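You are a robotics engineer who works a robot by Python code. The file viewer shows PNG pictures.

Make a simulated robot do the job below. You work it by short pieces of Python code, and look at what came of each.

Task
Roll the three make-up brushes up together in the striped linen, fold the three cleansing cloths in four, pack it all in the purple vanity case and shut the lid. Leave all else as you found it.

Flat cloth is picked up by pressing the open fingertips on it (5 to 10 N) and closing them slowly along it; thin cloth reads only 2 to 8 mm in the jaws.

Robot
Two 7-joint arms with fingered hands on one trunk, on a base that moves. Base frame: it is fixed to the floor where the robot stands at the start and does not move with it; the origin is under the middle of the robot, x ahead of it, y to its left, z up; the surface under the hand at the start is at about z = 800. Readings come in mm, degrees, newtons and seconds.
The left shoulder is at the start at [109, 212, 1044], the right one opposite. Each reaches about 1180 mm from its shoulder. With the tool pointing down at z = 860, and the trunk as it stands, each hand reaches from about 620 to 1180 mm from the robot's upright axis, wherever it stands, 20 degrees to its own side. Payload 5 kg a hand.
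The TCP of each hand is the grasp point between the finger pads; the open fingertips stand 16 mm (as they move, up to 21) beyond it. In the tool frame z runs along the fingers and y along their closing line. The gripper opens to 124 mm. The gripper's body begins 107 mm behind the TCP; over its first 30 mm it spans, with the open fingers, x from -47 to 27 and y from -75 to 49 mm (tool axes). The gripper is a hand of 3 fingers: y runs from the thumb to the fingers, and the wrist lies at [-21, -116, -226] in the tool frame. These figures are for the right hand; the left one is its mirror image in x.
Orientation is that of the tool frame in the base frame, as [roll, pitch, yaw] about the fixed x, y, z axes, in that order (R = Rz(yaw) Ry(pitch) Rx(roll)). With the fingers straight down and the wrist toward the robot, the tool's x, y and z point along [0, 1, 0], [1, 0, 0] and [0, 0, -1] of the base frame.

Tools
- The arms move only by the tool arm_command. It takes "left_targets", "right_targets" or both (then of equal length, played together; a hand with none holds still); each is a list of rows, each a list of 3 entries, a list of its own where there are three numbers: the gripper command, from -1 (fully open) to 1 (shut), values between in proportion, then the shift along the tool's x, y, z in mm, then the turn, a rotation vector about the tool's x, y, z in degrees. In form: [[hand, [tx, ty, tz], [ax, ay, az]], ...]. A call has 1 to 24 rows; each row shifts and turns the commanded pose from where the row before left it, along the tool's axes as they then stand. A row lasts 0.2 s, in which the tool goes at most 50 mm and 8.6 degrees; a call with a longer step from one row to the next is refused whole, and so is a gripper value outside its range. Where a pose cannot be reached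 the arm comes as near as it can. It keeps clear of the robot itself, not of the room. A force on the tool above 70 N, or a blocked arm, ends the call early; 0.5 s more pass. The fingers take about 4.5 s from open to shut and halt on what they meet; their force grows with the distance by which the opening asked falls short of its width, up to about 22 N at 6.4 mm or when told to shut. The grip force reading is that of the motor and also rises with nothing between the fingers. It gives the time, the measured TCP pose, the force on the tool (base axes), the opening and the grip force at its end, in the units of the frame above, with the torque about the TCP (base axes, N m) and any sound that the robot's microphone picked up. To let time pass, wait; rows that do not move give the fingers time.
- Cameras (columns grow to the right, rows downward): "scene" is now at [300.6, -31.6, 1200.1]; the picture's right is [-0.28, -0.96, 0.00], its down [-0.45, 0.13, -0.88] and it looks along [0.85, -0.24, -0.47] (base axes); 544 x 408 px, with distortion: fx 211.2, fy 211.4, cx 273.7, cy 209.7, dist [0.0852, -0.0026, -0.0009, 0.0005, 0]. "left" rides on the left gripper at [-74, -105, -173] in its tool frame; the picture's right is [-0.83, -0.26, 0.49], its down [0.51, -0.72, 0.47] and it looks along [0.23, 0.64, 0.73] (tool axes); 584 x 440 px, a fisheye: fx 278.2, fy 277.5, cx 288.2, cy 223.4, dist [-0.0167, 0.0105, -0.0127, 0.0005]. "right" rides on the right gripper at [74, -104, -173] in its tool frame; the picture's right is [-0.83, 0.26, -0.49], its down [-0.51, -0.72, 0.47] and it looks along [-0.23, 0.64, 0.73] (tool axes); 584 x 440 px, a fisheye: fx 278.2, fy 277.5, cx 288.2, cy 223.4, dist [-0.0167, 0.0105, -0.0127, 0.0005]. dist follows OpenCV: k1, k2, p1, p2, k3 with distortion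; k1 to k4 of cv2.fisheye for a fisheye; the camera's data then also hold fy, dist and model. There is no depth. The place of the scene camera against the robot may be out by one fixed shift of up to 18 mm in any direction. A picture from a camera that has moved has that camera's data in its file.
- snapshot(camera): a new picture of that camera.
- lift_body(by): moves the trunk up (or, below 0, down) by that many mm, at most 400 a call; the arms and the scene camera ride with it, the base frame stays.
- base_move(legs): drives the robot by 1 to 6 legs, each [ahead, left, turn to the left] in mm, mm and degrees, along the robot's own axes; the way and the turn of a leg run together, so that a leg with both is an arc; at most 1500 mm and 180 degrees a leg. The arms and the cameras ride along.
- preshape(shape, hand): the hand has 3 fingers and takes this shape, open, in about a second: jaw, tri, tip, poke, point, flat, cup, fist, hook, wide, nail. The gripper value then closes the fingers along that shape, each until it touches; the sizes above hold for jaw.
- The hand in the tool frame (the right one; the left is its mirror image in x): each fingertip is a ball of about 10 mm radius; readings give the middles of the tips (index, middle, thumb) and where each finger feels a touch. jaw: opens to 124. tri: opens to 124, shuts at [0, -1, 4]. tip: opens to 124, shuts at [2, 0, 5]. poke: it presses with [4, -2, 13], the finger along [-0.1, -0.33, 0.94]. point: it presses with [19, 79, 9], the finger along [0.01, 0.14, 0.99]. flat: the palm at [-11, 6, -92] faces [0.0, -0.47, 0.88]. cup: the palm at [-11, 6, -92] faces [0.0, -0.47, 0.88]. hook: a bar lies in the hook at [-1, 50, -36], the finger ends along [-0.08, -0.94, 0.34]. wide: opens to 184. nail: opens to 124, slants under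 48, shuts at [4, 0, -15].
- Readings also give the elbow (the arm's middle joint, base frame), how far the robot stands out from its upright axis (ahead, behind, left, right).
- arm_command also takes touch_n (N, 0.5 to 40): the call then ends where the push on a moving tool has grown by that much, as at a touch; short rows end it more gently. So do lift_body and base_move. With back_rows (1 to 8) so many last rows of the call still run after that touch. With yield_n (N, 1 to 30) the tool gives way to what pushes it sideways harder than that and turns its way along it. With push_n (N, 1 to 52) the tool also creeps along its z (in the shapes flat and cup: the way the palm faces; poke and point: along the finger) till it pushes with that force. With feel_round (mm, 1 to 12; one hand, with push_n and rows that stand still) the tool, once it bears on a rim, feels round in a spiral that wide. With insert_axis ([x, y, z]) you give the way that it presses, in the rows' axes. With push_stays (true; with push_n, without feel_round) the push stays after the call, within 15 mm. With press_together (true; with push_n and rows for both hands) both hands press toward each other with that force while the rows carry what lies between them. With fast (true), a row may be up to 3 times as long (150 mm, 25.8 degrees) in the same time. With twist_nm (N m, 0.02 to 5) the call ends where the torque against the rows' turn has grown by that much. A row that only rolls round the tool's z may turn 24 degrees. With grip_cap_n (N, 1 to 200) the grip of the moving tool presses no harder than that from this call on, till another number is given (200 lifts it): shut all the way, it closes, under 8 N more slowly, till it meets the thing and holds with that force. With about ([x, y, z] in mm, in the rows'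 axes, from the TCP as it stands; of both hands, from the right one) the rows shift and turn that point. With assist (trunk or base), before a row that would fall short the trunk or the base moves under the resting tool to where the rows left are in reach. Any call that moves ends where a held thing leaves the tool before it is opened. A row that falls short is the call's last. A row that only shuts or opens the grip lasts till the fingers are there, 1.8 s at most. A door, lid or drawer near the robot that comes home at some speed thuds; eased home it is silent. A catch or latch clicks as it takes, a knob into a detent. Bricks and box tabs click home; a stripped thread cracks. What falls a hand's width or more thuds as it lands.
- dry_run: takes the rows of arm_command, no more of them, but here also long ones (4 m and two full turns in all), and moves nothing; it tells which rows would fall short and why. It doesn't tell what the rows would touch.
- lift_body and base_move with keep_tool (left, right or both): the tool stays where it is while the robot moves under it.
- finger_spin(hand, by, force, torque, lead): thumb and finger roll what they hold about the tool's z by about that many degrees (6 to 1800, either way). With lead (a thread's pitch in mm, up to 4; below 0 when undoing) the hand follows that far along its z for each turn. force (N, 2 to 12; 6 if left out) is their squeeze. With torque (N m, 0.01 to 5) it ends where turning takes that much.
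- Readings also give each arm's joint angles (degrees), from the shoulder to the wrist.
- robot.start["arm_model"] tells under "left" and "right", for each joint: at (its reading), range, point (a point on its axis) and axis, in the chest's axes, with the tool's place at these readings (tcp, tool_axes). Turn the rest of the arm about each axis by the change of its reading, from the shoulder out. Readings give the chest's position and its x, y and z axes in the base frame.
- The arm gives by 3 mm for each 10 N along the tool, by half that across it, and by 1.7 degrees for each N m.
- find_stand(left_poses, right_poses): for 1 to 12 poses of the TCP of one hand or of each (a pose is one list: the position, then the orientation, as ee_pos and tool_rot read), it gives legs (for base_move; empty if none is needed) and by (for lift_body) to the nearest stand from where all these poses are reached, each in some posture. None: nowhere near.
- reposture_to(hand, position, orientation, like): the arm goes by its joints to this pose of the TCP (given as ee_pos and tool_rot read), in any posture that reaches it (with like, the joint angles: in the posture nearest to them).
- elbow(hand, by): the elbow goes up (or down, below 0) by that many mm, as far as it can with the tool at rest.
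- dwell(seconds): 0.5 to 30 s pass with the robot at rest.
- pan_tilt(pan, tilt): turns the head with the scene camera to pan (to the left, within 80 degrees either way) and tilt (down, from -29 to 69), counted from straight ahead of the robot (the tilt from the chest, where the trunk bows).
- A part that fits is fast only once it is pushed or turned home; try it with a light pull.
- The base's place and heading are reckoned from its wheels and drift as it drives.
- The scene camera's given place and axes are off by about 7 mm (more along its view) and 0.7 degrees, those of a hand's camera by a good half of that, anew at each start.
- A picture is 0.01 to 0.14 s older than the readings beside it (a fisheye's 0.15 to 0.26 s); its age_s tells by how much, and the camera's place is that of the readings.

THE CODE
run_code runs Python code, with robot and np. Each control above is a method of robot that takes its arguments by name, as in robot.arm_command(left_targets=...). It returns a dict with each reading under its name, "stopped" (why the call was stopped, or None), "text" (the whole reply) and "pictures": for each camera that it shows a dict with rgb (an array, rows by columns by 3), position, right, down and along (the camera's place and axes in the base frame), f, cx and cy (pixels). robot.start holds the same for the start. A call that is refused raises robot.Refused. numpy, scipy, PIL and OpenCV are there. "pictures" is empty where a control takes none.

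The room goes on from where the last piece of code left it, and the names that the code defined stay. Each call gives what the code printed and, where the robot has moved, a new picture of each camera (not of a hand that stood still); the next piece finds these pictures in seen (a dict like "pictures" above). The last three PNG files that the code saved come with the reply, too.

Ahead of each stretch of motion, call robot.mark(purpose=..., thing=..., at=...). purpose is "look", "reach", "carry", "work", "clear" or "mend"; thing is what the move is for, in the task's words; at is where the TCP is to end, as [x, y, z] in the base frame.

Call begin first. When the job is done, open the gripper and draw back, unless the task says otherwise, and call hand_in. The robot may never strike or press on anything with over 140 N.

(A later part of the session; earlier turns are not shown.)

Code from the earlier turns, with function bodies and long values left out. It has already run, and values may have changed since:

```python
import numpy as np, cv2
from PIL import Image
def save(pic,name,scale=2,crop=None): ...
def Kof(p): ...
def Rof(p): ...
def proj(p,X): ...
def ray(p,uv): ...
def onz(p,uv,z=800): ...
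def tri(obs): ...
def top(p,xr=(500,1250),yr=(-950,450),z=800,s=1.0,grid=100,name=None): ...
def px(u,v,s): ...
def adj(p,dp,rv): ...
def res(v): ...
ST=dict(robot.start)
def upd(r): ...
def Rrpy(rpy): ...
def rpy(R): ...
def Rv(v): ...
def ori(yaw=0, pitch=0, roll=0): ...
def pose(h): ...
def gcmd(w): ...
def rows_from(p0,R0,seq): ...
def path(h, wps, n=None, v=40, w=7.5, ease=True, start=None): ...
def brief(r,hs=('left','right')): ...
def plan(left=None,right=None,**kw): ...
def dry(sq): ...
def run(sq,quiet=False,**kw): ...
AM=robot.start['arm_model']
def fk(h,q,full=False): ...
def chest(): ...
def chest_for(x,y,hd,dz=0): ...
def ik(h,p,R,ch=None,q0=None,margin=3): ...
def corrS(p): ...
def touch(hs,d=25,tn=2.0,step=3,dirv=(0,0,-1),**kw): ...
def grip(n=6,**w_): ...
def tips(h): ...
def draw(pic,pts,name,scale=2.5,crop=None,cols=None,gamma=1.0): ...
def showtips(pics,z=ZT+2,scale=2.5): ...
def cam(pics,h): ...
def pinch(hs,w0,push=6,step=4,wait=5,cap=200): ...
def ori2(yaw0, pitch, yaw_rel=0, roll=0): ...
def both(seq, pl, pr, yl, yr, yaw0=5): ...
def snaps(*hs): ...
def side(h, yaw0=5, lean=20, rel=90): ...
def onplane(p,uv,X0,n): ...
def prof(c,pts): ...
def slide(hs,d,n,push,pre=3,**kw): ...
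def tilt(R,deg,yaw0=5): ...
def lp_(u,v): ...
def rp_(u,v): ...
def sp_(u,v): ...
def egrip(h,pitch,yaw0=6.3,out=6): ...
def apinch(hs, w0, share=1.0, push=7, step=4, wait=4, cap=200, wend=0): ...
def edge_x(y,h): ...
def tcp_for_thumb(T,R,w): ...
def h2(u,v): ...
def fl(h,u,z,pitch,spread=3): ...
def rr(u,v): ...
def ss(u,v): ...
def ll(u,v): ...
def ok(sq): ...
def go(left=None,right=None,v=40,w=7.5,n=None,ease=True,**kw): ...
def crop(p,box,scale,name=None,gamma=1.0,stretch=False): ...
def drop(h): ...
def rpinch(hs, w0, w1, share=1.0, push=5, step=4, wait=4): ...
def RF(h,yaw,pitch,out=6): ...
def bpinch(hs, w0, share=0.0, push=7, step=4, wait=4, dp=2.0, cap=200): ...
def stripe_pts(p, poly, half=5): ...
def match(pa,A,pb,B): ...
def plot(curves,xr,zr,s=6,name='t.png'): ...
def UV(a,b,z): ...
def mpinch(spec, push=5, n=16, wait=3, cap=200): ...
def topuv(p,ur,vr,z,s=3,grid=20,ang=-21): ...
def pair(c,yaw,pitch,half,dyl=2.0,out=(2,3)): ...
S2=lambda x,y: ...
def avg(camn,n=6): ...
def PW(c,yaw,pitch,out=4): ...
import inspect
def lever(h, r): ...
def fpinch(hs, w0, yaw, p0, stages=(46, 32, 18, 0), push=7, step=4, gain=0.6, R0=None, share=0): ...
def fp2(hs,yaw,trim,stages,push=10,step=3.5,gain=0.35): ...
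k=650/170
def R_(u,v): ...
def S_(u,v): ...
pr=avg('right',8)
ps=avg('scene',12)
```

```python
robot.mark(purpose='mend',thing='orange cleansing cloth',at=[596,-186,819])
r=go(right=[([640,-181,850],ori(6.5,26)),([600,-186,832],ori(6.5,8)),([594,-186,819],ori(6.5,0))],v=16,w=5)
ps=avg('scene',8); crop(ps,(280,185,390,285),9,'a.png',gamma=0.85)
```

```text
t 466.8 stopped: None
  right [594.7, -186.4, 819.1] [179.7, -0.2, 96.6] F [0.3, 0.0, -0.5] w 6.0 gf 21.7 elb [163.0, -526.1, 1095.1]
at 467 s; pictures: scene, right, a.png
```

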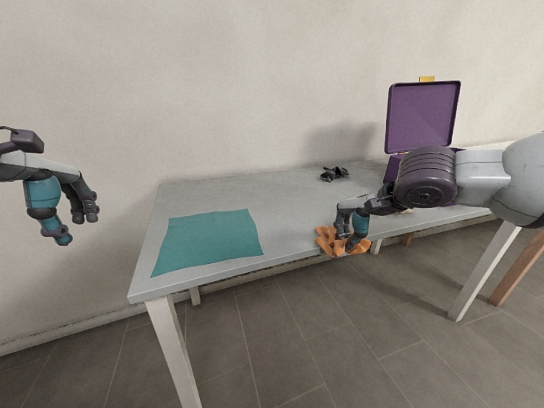

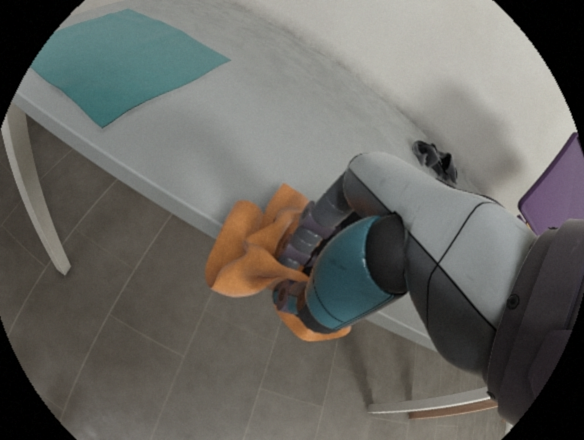

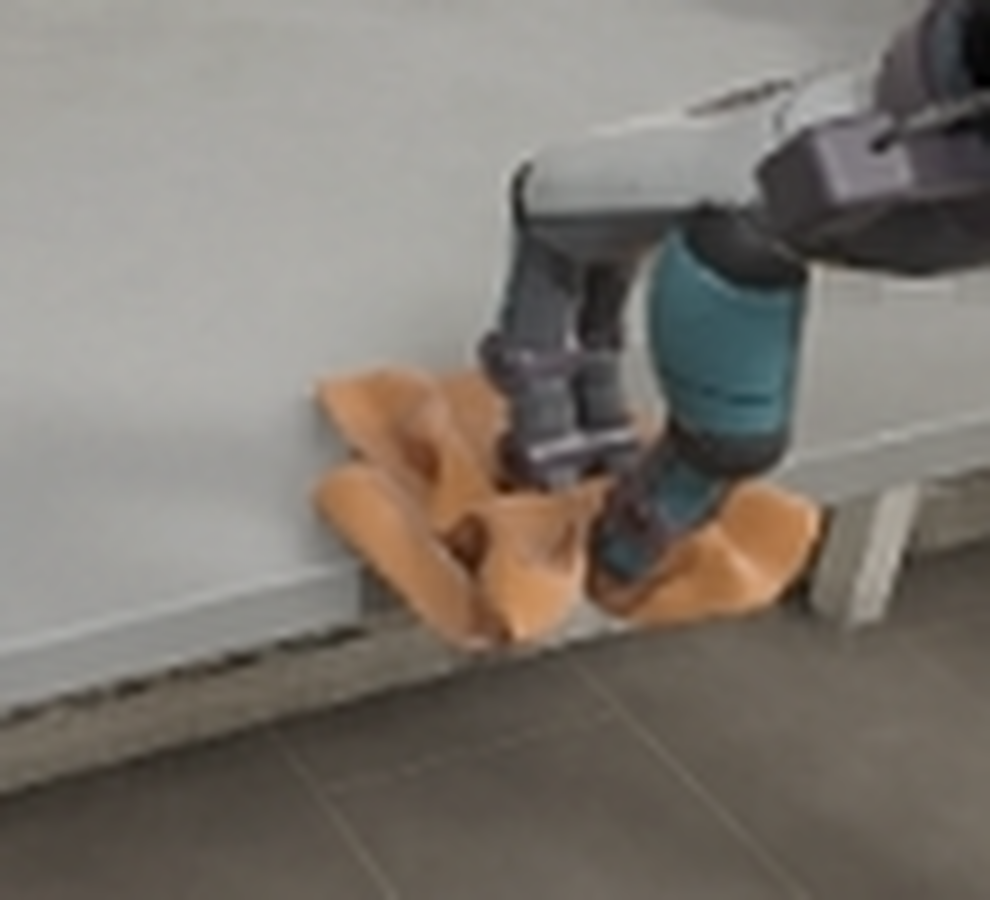

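```python
robot.mark(purpose='mend',thing='orange cleansing cloth',at=[655,-180,945])
r=go(right=[([615,-184,890],ori(6.5,0)),([655,-180,945],ori(6.5,0))],v=25)
ps=avg('scene',8); crop(ps,(280,150,390,260),9,'a.png',gamma=0.85)
```

```text
t 468.7 stopped: None
  right [654.3, -180.0, 944.5] [-179.7, 0.1, 96.5] F [0.2, -0.1, -0.5] w 6.0 gf 22.1 elb [203.9, -498.8, 1151.1]
at 471 s; pictures: scene, right, a.png
```

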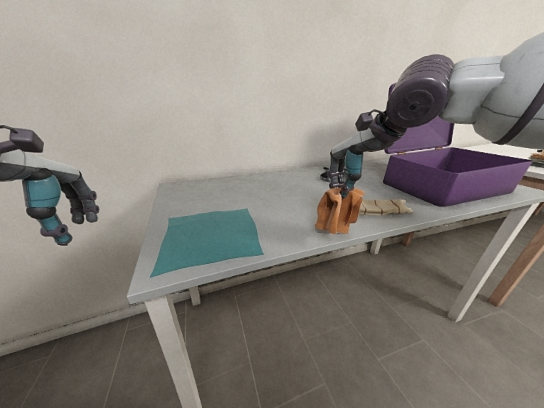

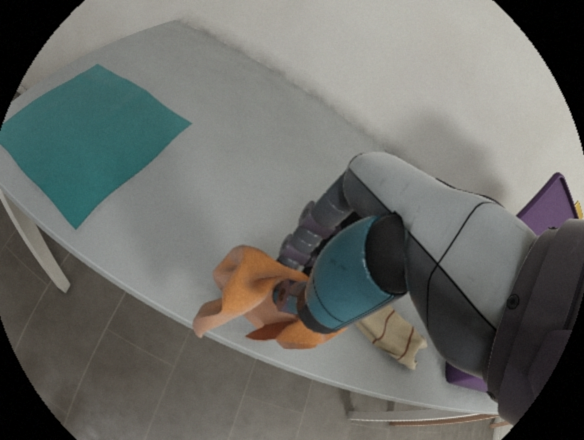

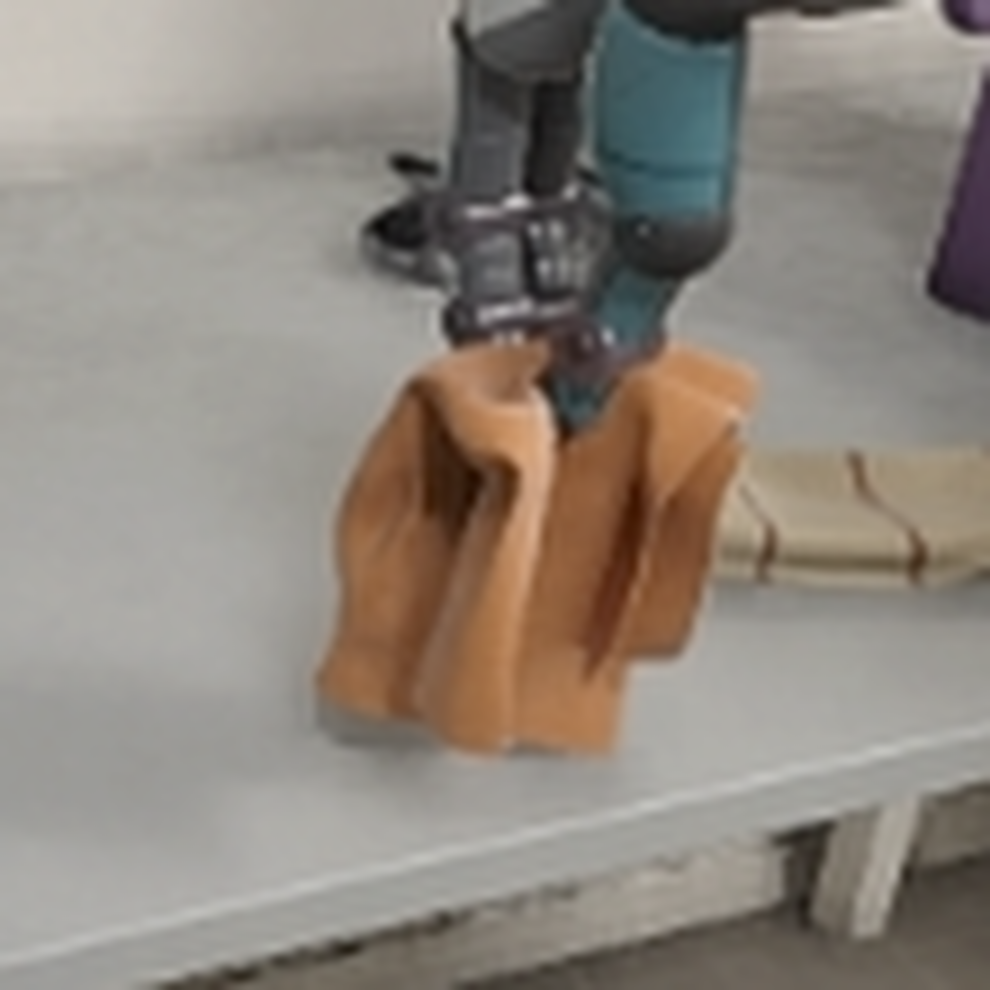

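```python
robot.mark(purpose='mend',thing='orange cleansing cloth',at=[606,-185,822])
r=go(right=[([640,-182,905],ori(6.5,-4)),([618,-184,860],ori(6.5,-6)),([606,-185,822],ori(6.5,-2))],v=18)
ps=avg('scene',8); crop(ps,(280,185,390,285),9,'a.png',gamma=0.85)
```

```text
t 473.4 stopped: None
  right [607.0, -184.5, 821.3] [-178.2, -0.1, 96.7] F [0.0, -0.2, 0.2] w 6.0 gf 22.0 elb [179.9, -517.9, 1106.0]
at 475 s; pictures: scene, right, a.png
```

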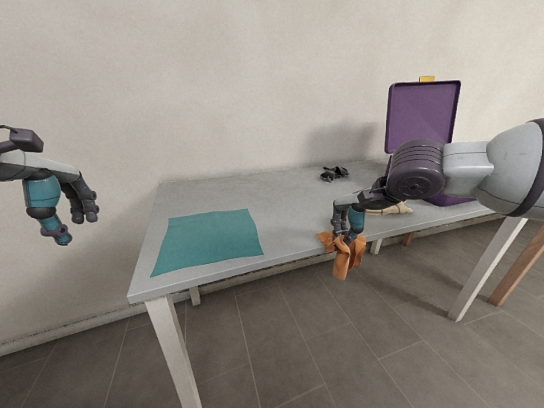

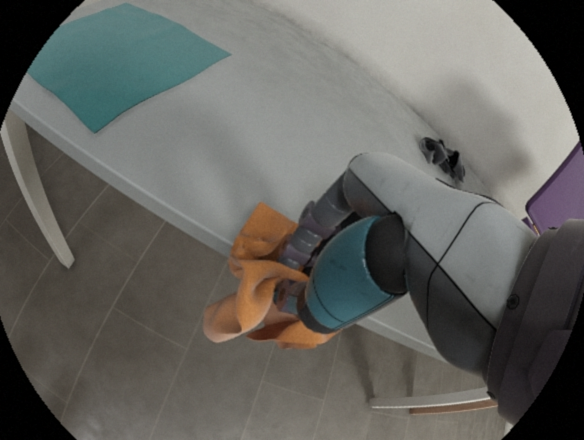

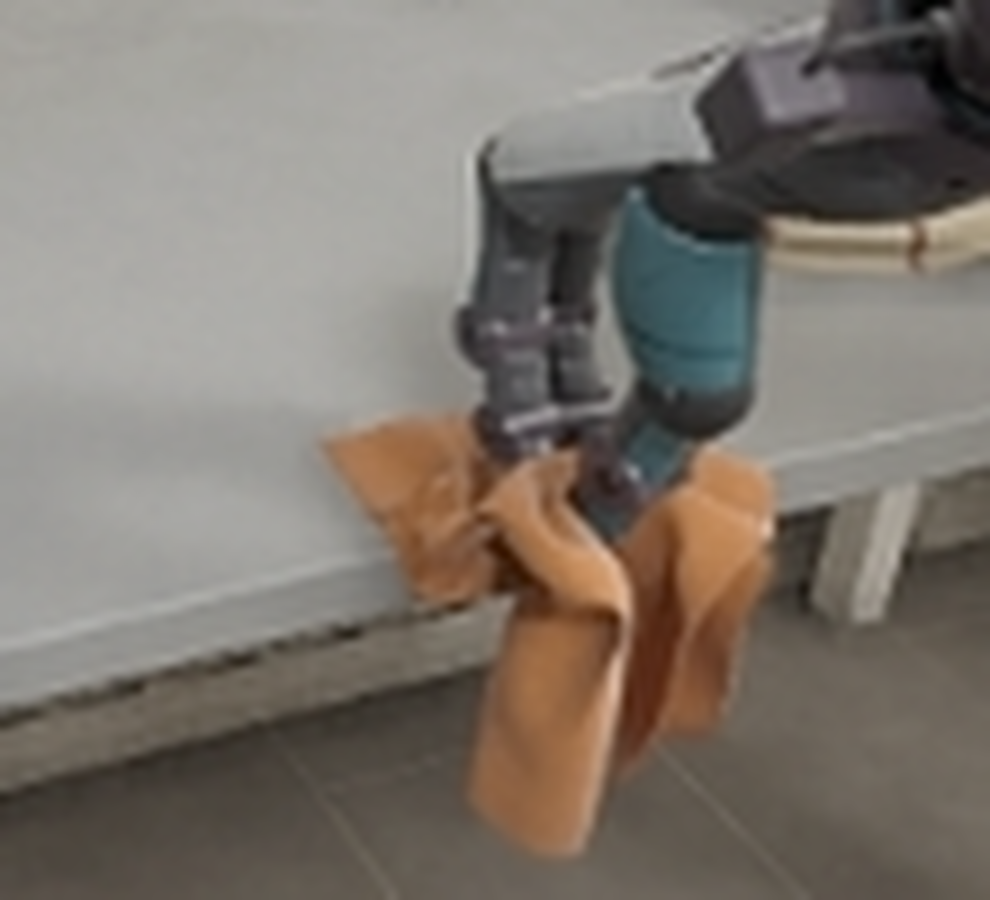

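```python
robot.mark(purpose='mend',thing='orange cleansing cloth',at=[745,-165,818])
r=go(right=[([650,-178,819],ori(6.5,0)),([745,-165,818],ori(6.5,0))],v=14)
ps=avg('scene',8); crop(ps,(270,170,380,270),9,'a.png',gamma=0.85)
```

```text
t 477.4 stopped: None
  right [744.4, -165.3, 818.9] [-179.9, 0.1, 96.2] F [-0.3, -0.4, 0.8] w 6.0 gf 22.1 elb [281.8, -456.0, 1131.0]
at 478 s; pictures: scene, right, a.png
```

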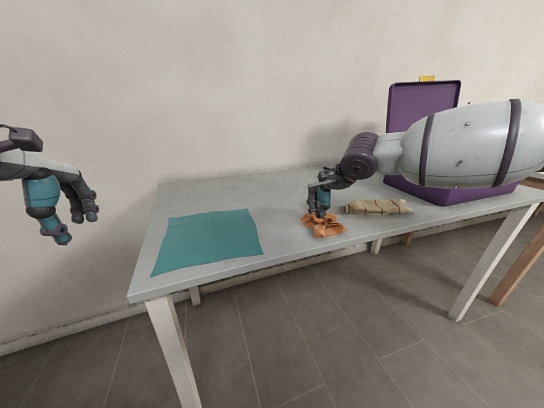

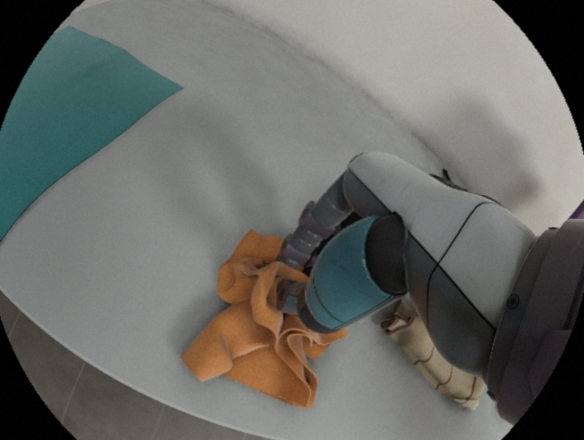

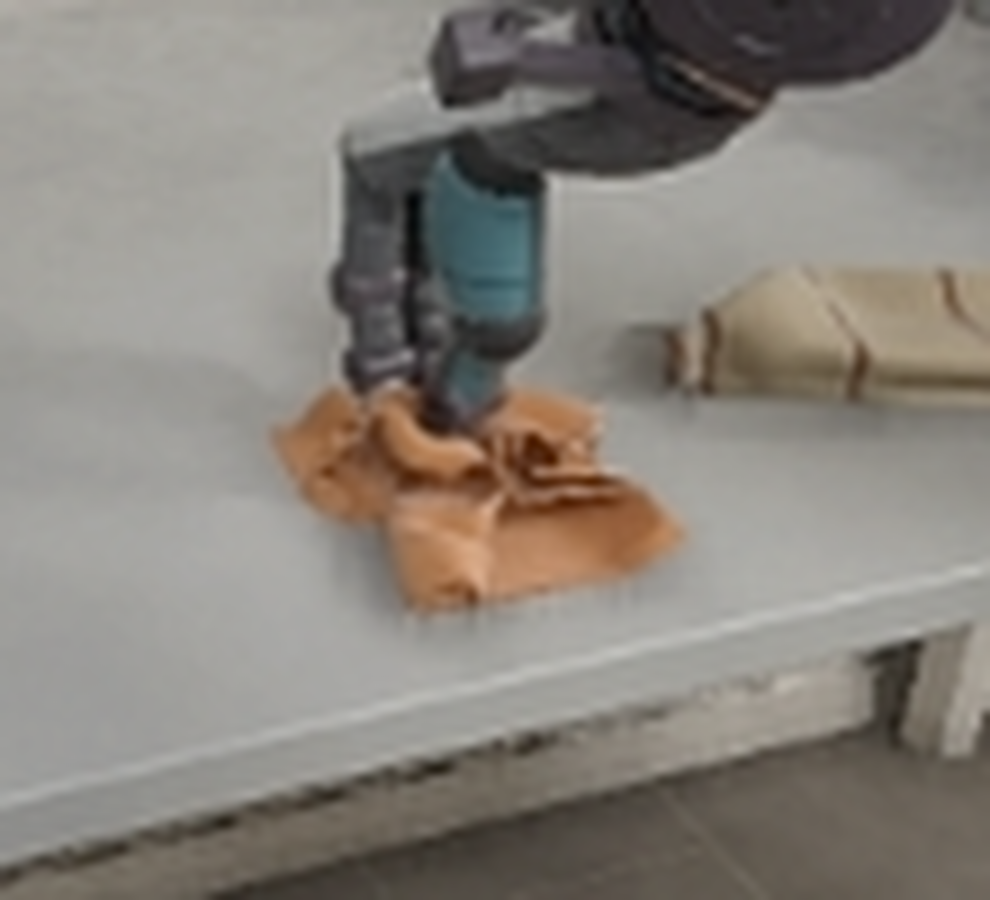

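```python
robot.mark(purpose='mend',thing='orange cleansing cloth',at=[700,-170,815])
r=go(right=[([700,-170,817],ori(6.5,1))],v=14)
ps=avg('scene',8); crop(ps,(270,170,380,270),9,'a.png',gamma=0.85)
pr=avg('right',4); top(pr,(560,860),(-300,-20),z=803,s=3,grid=50,name='t.png');
```

```text
t 479.0 stopped: None
  right [700.7, -170.7, 816.7] [179.0, -0.1, 96.4] F [0.0, 0.0, 0.7] w 6.0 gf 22.3 elb [246.9, -482.1, 1121.1]
at 479 s; pictures: scene, right, a.png, t.png
```

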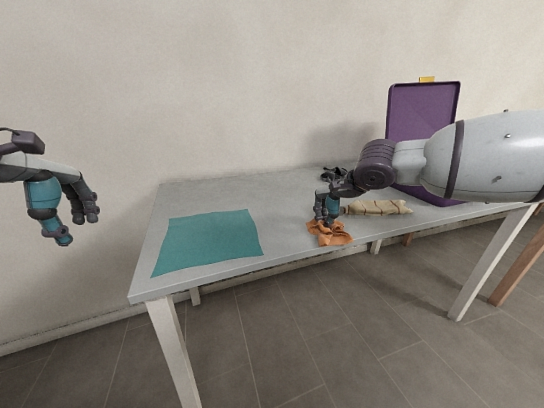

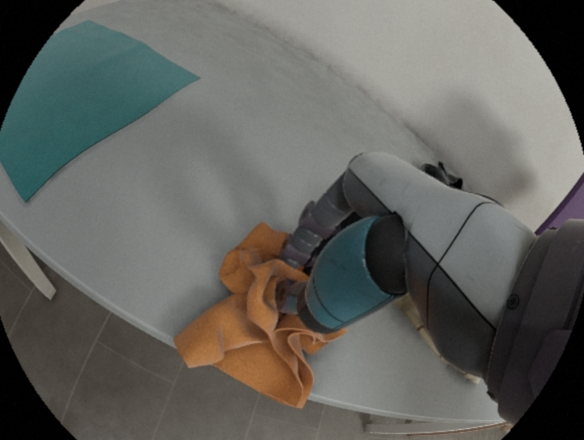

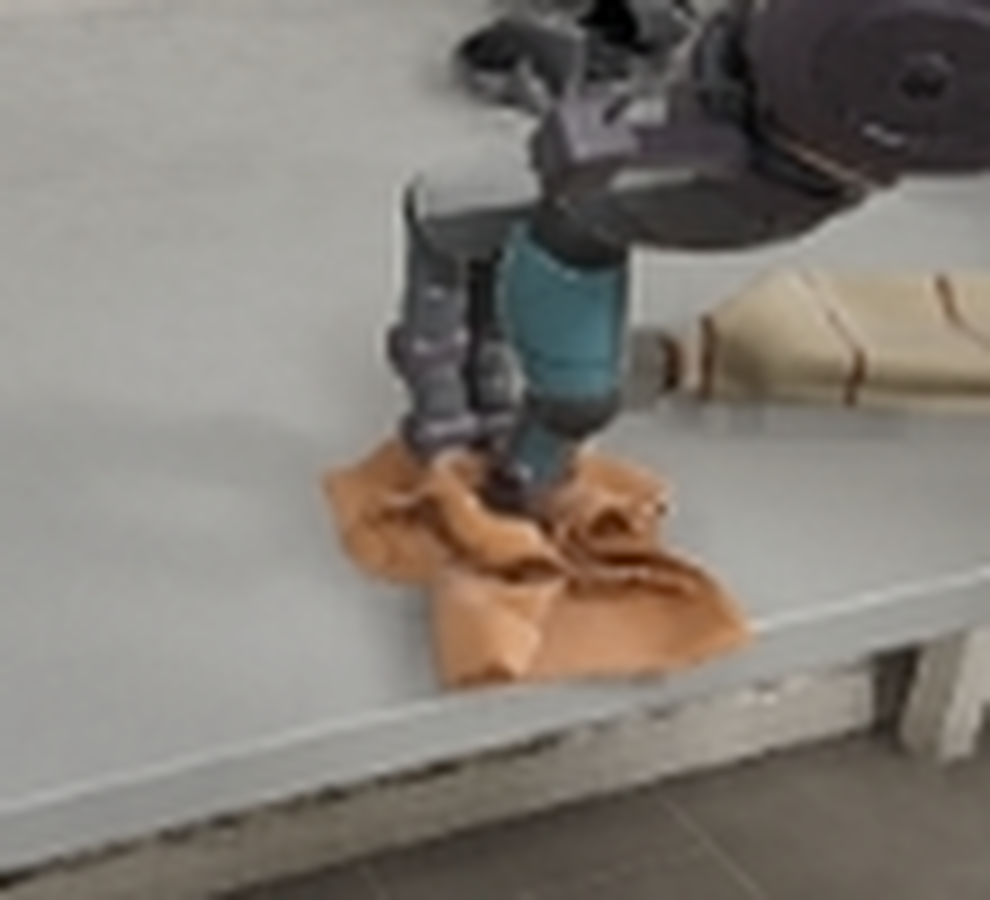

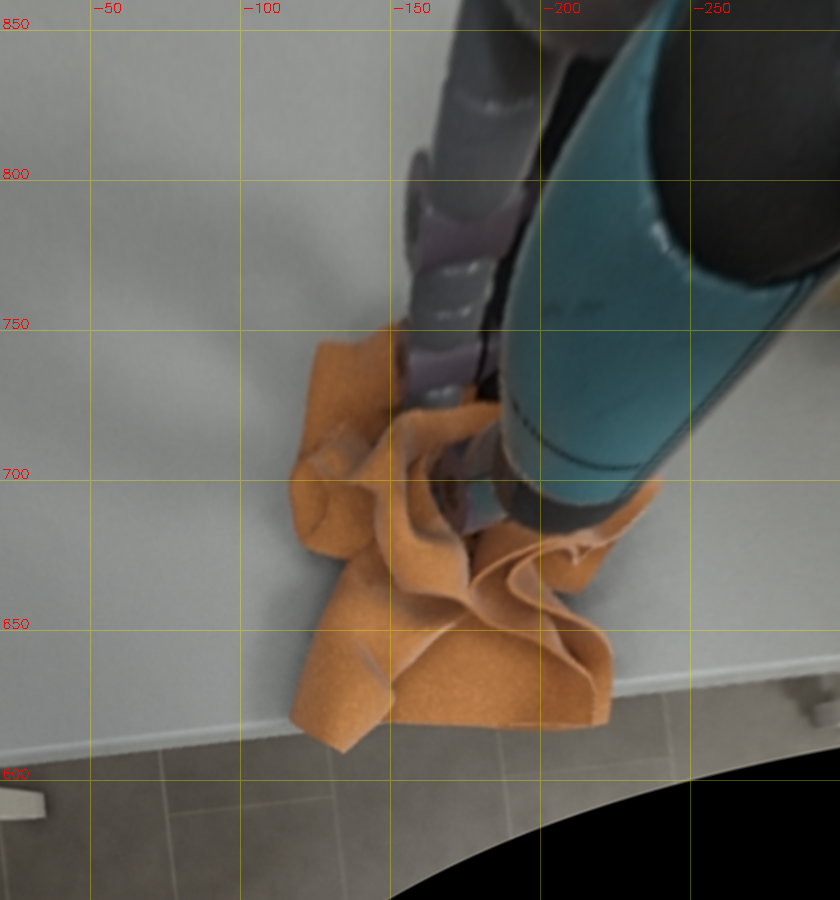

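```python
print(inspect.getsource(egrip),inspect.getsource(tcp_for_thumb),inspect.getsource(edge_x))
robot.mark(purpose='mend',thing='orange cleansing cloth',at=[680,-173,818])
r=go(right=[([679,-173,817],ori(6.5,1))],v=12)
robot.mark(purpose='clear',thing='orange cleansing cloth',at=[660,-175,900])
p_,R_=pose('right')
s=[(p_+R_[:,1]*k+[0,0,dz],R_,gcmd(x)) for k,dz,x in ((2,0,16),(5,1,24),(9,2,32),(13,3,40),(15,5,46),(16,10,50))]
s+=path('right',[(p_+[14,2,45],ori(6.5,4),gcmd(60)),([650,-176,900],ori(6.5,20),gcmd(60))],v=25,start=(s[-1][0],R_))
r=run({'right':s})
ps=avg('scene',8); crop(ps,(280,180,390,280),9,'a.png',gamma=0.85)
pr=avg('right',4); top(pr,(560,860),(-300,-20),z=803,s=3,grid=50,name='t.png');
```

```text
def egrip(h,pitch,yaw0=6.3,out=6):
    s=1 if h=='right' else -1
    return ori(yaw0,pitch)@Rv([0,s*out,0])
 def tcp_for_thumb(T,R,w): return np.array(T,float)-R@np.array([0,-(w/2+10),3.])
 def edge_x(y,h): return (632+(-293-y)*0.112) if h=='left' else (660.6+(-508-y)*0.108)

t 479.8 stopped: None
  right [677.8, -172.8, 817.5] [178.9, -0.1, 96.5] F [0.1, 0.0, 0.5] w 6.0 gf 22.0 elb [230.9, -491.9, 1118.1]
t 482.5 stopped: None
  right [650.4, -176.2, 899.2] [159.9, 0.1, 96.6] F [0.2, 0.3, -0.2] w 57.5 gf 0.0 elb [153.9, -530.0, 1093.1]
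at 483 s; pictures: scene, right, a.png, t.png
```

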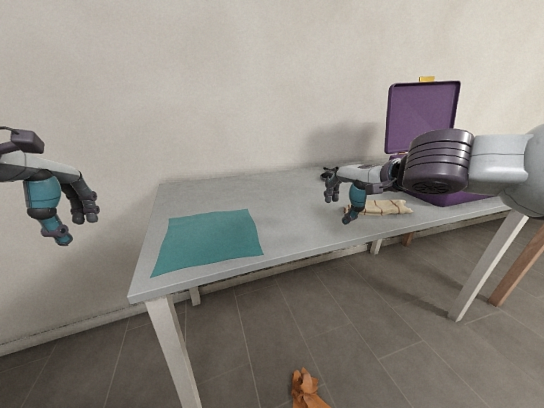

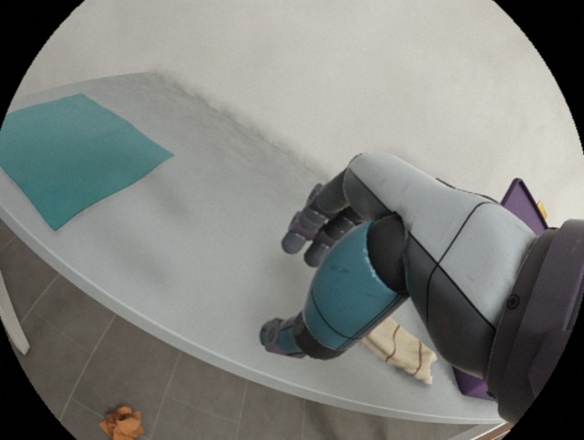

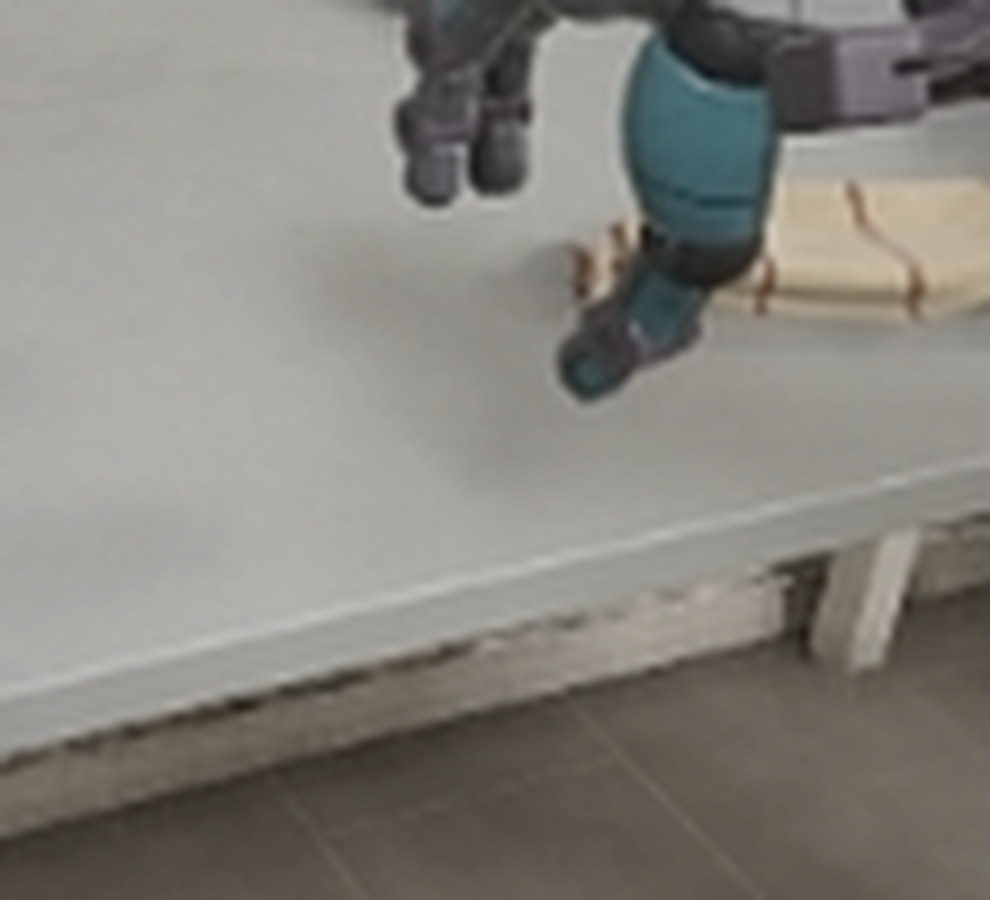

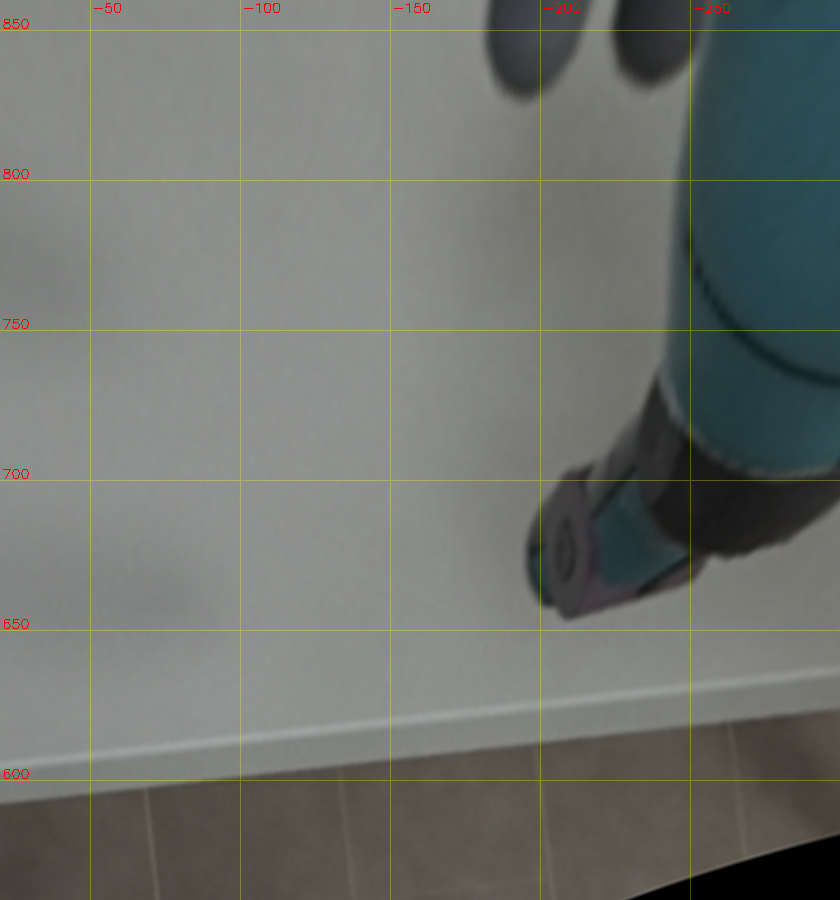

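```python
ps=avg('scene',8); pr=avg('right',8)
a=crop(ps,(270,348,350,408),8,gamma=0.7); b=crop(pr,(85,380,165,440),8,gamma=0.7)
Image.fromarray(np.hstack([a,b])).save('a.png')
print(onz(ps,[(308,390),(297,372),(330,406),(295,406)],25)); print(onz(pr,[(122,424),(100,425),(143,433),(125,405)],25))
print(tri([(ps,(308,392)),(pr,(122,424))]))
print(ST['stands out'],ST['trunk travel left (down, up)'],ST['chest position'],ST['chest axes'],ST['right_joint angles'],ST['left_joint angles'])
print(AM['right']['range'],AM['left']['range'])
```

```text
[[ 614.  -141.2   25. ]
 [ 685.2 -116.    25. ]
 [ 547.8 -210.    25. ]
 [ 578.7  -69.6   25. ]]
[[ 618.2 -127.1   25. ]
 [ 567.6  -67.9   25. ]
 [ 630.1 -199.9   25. ]
 [ 687.3 -105.8   25. ]]
(array([ 612.9, -132.8,   25.8]), [7.8, 7.8])
[870.0, 300.0, 690.0, 760.0] [-230.0, 333.0] [-27.0, 132.3, 1054.7] [[0.7833, 0.0397, -0.6203], [-0.0506, 0.9987, 0.0], [0.6195, 0.0314, 0.7843]] [-23.7, 103.1, 62.9, 125.0, 46.8, -49.8, 62.6] [121.6, 57.8, -67.7, 110.7, 64.9, -81.7, 47.1]
[[-66.0, 170.0], [-23.0, 147.0], [-147.0, 147.0], [2.0, 144.0], [-164.0, 164.0], [-115.0, 115.0], [-172.0, 172.0]] [[-66.0, 170.0], [-23.0, 147.0], [-147.0, 147.0], [2.0, 144.0], [-164.0, 164.0], [-115.0, 115.0], [-172.0, 172.0]]
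at 483 s; pictures: a.png
```

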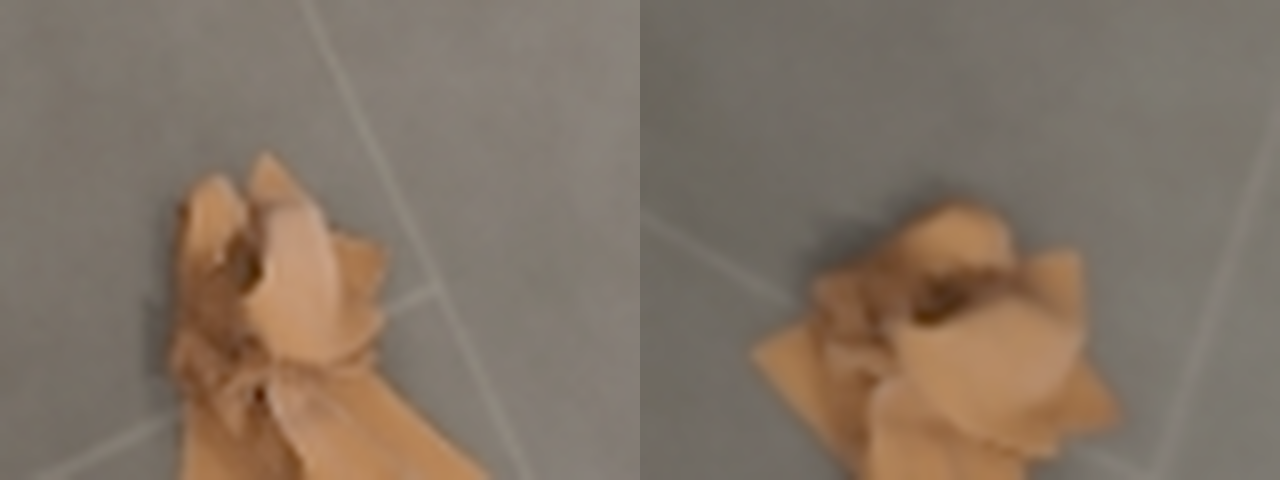

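```python
robot.mark(purpose='look',thing='orange cleansing cloth on the floor',at=ST['right_ee_pos'])
r=upd(robot.pan_tilt(pan=-22,tilt=52))
ps=avg('scene',10); save(ps,'s.png',2)
top(ps,(400,760),(-320,40),z=8,s=2.5,grid=50,name='t.png');
print(robot.find_stand(right_poses=[[570,-140,15,180,0,96]])['text'])
for dz in (0,-100,-200):
    ch=chest_for(-119.4,125.5,3.1,dz)
    q,e,ea,pts=ik('right',(570,-140,15),ori(6,0),ch); print(dz,q.round(),round(e,1),round(ea,1),pts[3].round())
```

```text
legs: []
by: -200.0
0 [-63. 144.  22.  85. -17. -21. 151.] 258.6 12.0 [ 392. -329.  934.]
-100 [-63. 144.  24.  85. -16. -22. 149.] 163.3 10.0 [ 393. -328.  835.]
-200 [-63. 144.  26.  86. -14. -27. 146.] 70.4 6.7 [ 394. -327.  735.]
at 484 s; pictures: scene, s.png, t.png
```

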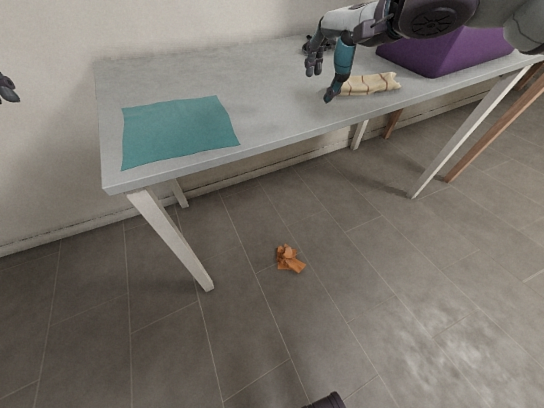

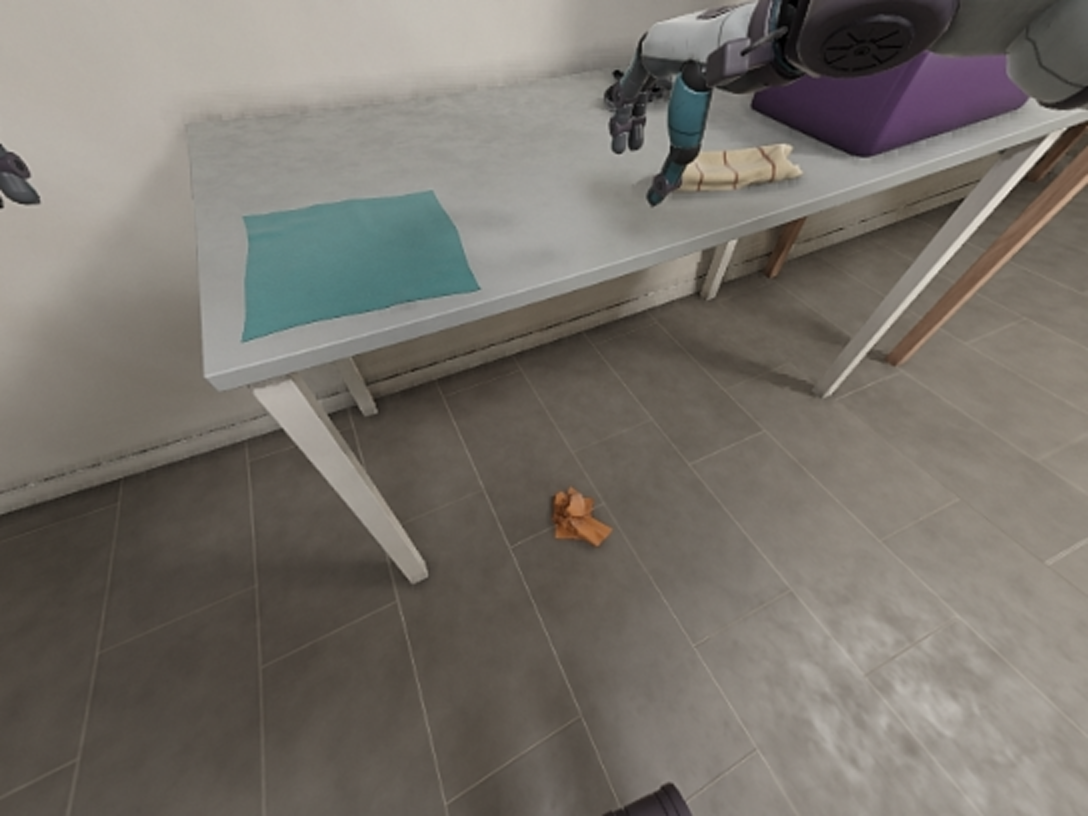

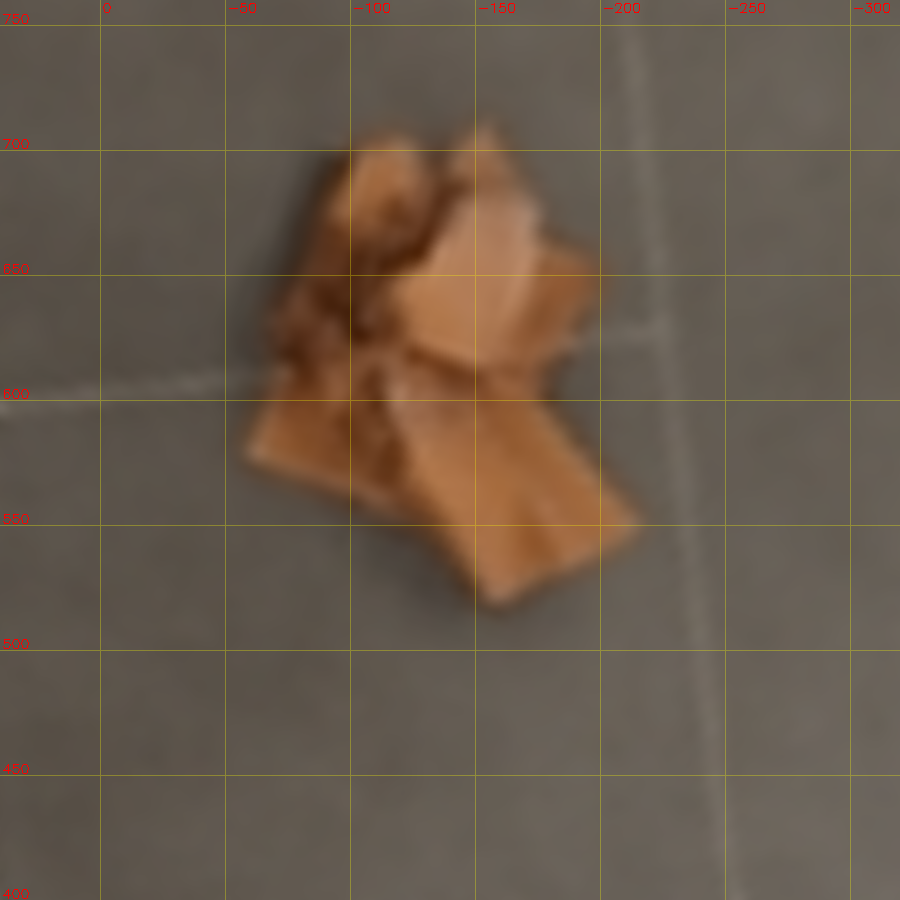

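```python
q0=np.array(ST['right_joint angles']); cp,cR=chest()
for tgt,R_ in (((520,-260,960),ori(0,20)),((480,-300,930),ori(0,25))):
    q,e,ea,pts=ik('right',tgt,R_,q0=[125,60,-72,120,50,-75,55]); print(q.round(),round(e,1),round(ea,1),pts[3].round())
    for f in np.linspace(0,1,7):
        a,B,P=fk('right',q0+(q-q0)*f,True); print('  ',(cR@a+cp).round(),(cR@P[3]+cp).round())
for dz in (0,-120,-200):
    ch=chest_for(-119.4,125.5,3.1,dz)
    q,e,ea,pts=ik('right',(570,-140,15),ori(6,0),ch,q0=[80,30,-50,60,30,-40,40]); print(dz,q.round(),round(e,1),round(ea,1),pts[3].round())
```

```text
[126.  97. -74. 138.  58. -60.  53.] 0.0 0.0 [  -3. -558. 1053.]
   [ 650. -175.  898.] [ 155. -529. 1094.]
   [ 630. -213.  928.] [ 120. -535. 1125.]
   [ 604. -251.  949.] [  78. -542. 1137.]
   [ 577. -278.  960.] [  40. -548. 1131.]
   [ 552. -289.  963.] [  11. -553. 1110.]
   [ 533. -282.  961.] [  -3. -556. 1081.]
   [ 520. -260.  960.] [  -3. -558. 1053.]
[126. 109. -81. 141.  52. -46.  52.] 1.1 0.5 [ -99. -548. 1053.]
   [ 650. -175.  898.] [ 155. -529. 1094.]
   [ 630. -194.  924.] [ 129. -530. 1137.]
   [ 604. -230.  945.] [  85. -534. 1167.]
   [ 570. -272.  958.] [  29. -538. 1175.]
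   [ 534. -306.  959.] [ -28. -543. 1158.]
   [ 502. -318.  948.] [ -75. -547. 1115.]
   [ 481. -301.  930.] [ -99. -548. 1053.]
0 [ 65.  11. -60.   9.  23.   7.  35.] 7.0 0.8 [ 234. -126.  629.]
-120 [ 52.  31. -46.  61.   9. -22.  43.] 0.0 0.0 [ 133. -295.  518.]
-200 [ 51.  39. -48.  77.  11. -32.  47.] 0.0 0.0 [ 124. -353.  470.]
at 484 s; pictures: none, as the robot has not moved
```

```python
from scipy.spatial.transform import Rotation as Rot
def rpy(R): return Rot.from_matrix(R).as_euler('xyz',degrees=True).tolist()
tgt=(545,-205,925); R_=ori(5,20)
q,e,ea,pts=ik('right',tgt,R_,q0=[120,70,-72,130,50,-70,55]); print(q.round(),e,ea,pts[3].round())
robot.mark(purpose='mend',thing='orange cleansing cloth on the floor',at=list(tgt))
r=upd(robot.reposture_to(hand='right',position=list(tgt),orientation=rpy(R_),like=q.tolist())); brief(r,['right']); print(ST['right_joint angles'])
sq=plan(right=[([470,-215,860],ori(5,20)),([450,-215,700],ori(5,20)),([480,-200,450],ori(5,15)),([520,-180,260],ori(5,8))])
print(ok(sq),len(sq['right']))
```

```text
[120.  91. -73. 138.  52. -58.  56.] 0.0005134954611557635 0.00036649320926459184 [  52. -555. 1049.]
t 493.2 stopped: None
  right [545.1, -205.0, 924.8] [159.9, 0.0, 94.9] F [0.3, -0.4, -0.4] w 57.5 gf 0.1 elb [51.9, -555.0, 1048.0]
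[106.0, 91.1, -58.4, 137.6, 52.4, -57.6, 56.4]
right hand would fall short: row 3, 4, 5 (row 3: joint 4 at its end (1 is at the shoulder); short by 35.0 mm and 0.0 degrees; another posture of the arm reaches the last pose; with assist the robot looks for a place from which the rows are in reach)
right fingertips at the last pose, as now bent (base frame): [[558.0, -168.0, 261.0], [560.0, -193.0, 261.0], [479.0, -184.0, 251.0]]
False 20
at 493 s; pictures: scene, right
```

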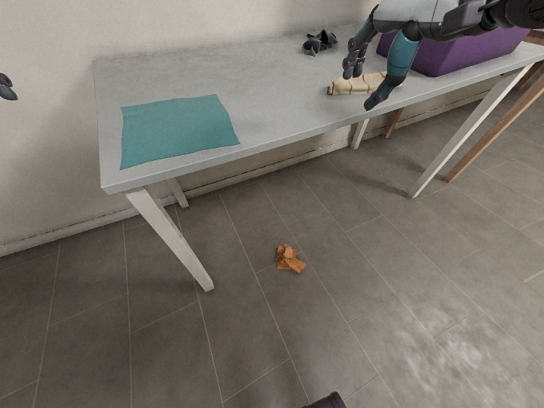

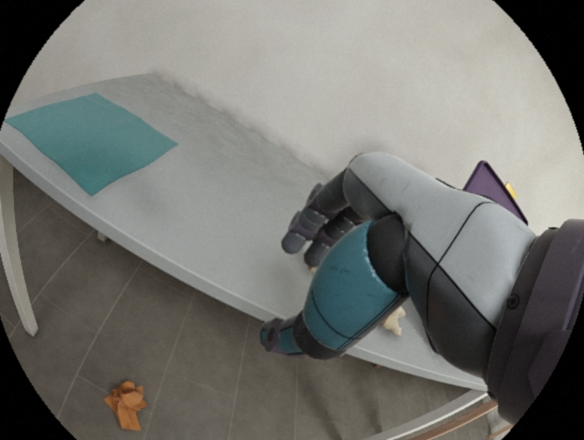

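```python
sq=plan(right=[([520,-215,850],ori(5,12)),([505,-215,700],ori(5,10)),([505,-205,520],ori(5,8)),([520,-180,300],ori(5,4))],v=45)
if ok(sq):
    robot.mark(purpose='mend',thing='orange cleansing cloth on the floor',at=[520,-180,170])
    r=run(sq); print(ST['right_joint angles'])
    r=upd(robot.lift_body(by=-130)); brief(r); print(ST['right_joint angles'],ST['chest position'],ST['chest axes'])
    pr=avg('right',6); save(pr,'r.png',2)
    top(pr,(460,760),(-290,10),z=6,s=3,grid=50,name='t.png');
```

```text
t 496.9 stopped: None
  right [518.5, -180.3, 300.3] [176.2, -0.2, 95.3] F [-0.3, 0.2, 0.1] w 57.5 gf 0.0 elb [169.8, -464.1, 809.8]
[71.2, 59.5, -85.1, 96.8, -6.6, -35.5, 91.1]
t 499.0 stopped: None
  left [657.1, 425.2, 797.5] [179.8, -0.2, 89.4] F [-0.1, -0.4, 0.3] w 54.0 gf 0.1 elb [301.0, 709.9, 759.1]
  right [518.4, -180.6, 171.9] [176.0, -0.1, 95.1] F [-0.2, -0.1, -0.1] w 57.6 gf 0.1 elb [56.0, -435.0, 578.0]
[39.7, 51.1, -34.5, 102.7, 3.9, -37.0, 54.1] [15.4, 134.5, 910.4] [[0.7008, 0.0355, -0.7125], [-0.0506, 0.9987, 0.0001], [0.7116, 0.036, 0.7017]]
at 499 s; pictures: scene, right, left, r.png, t.png
```

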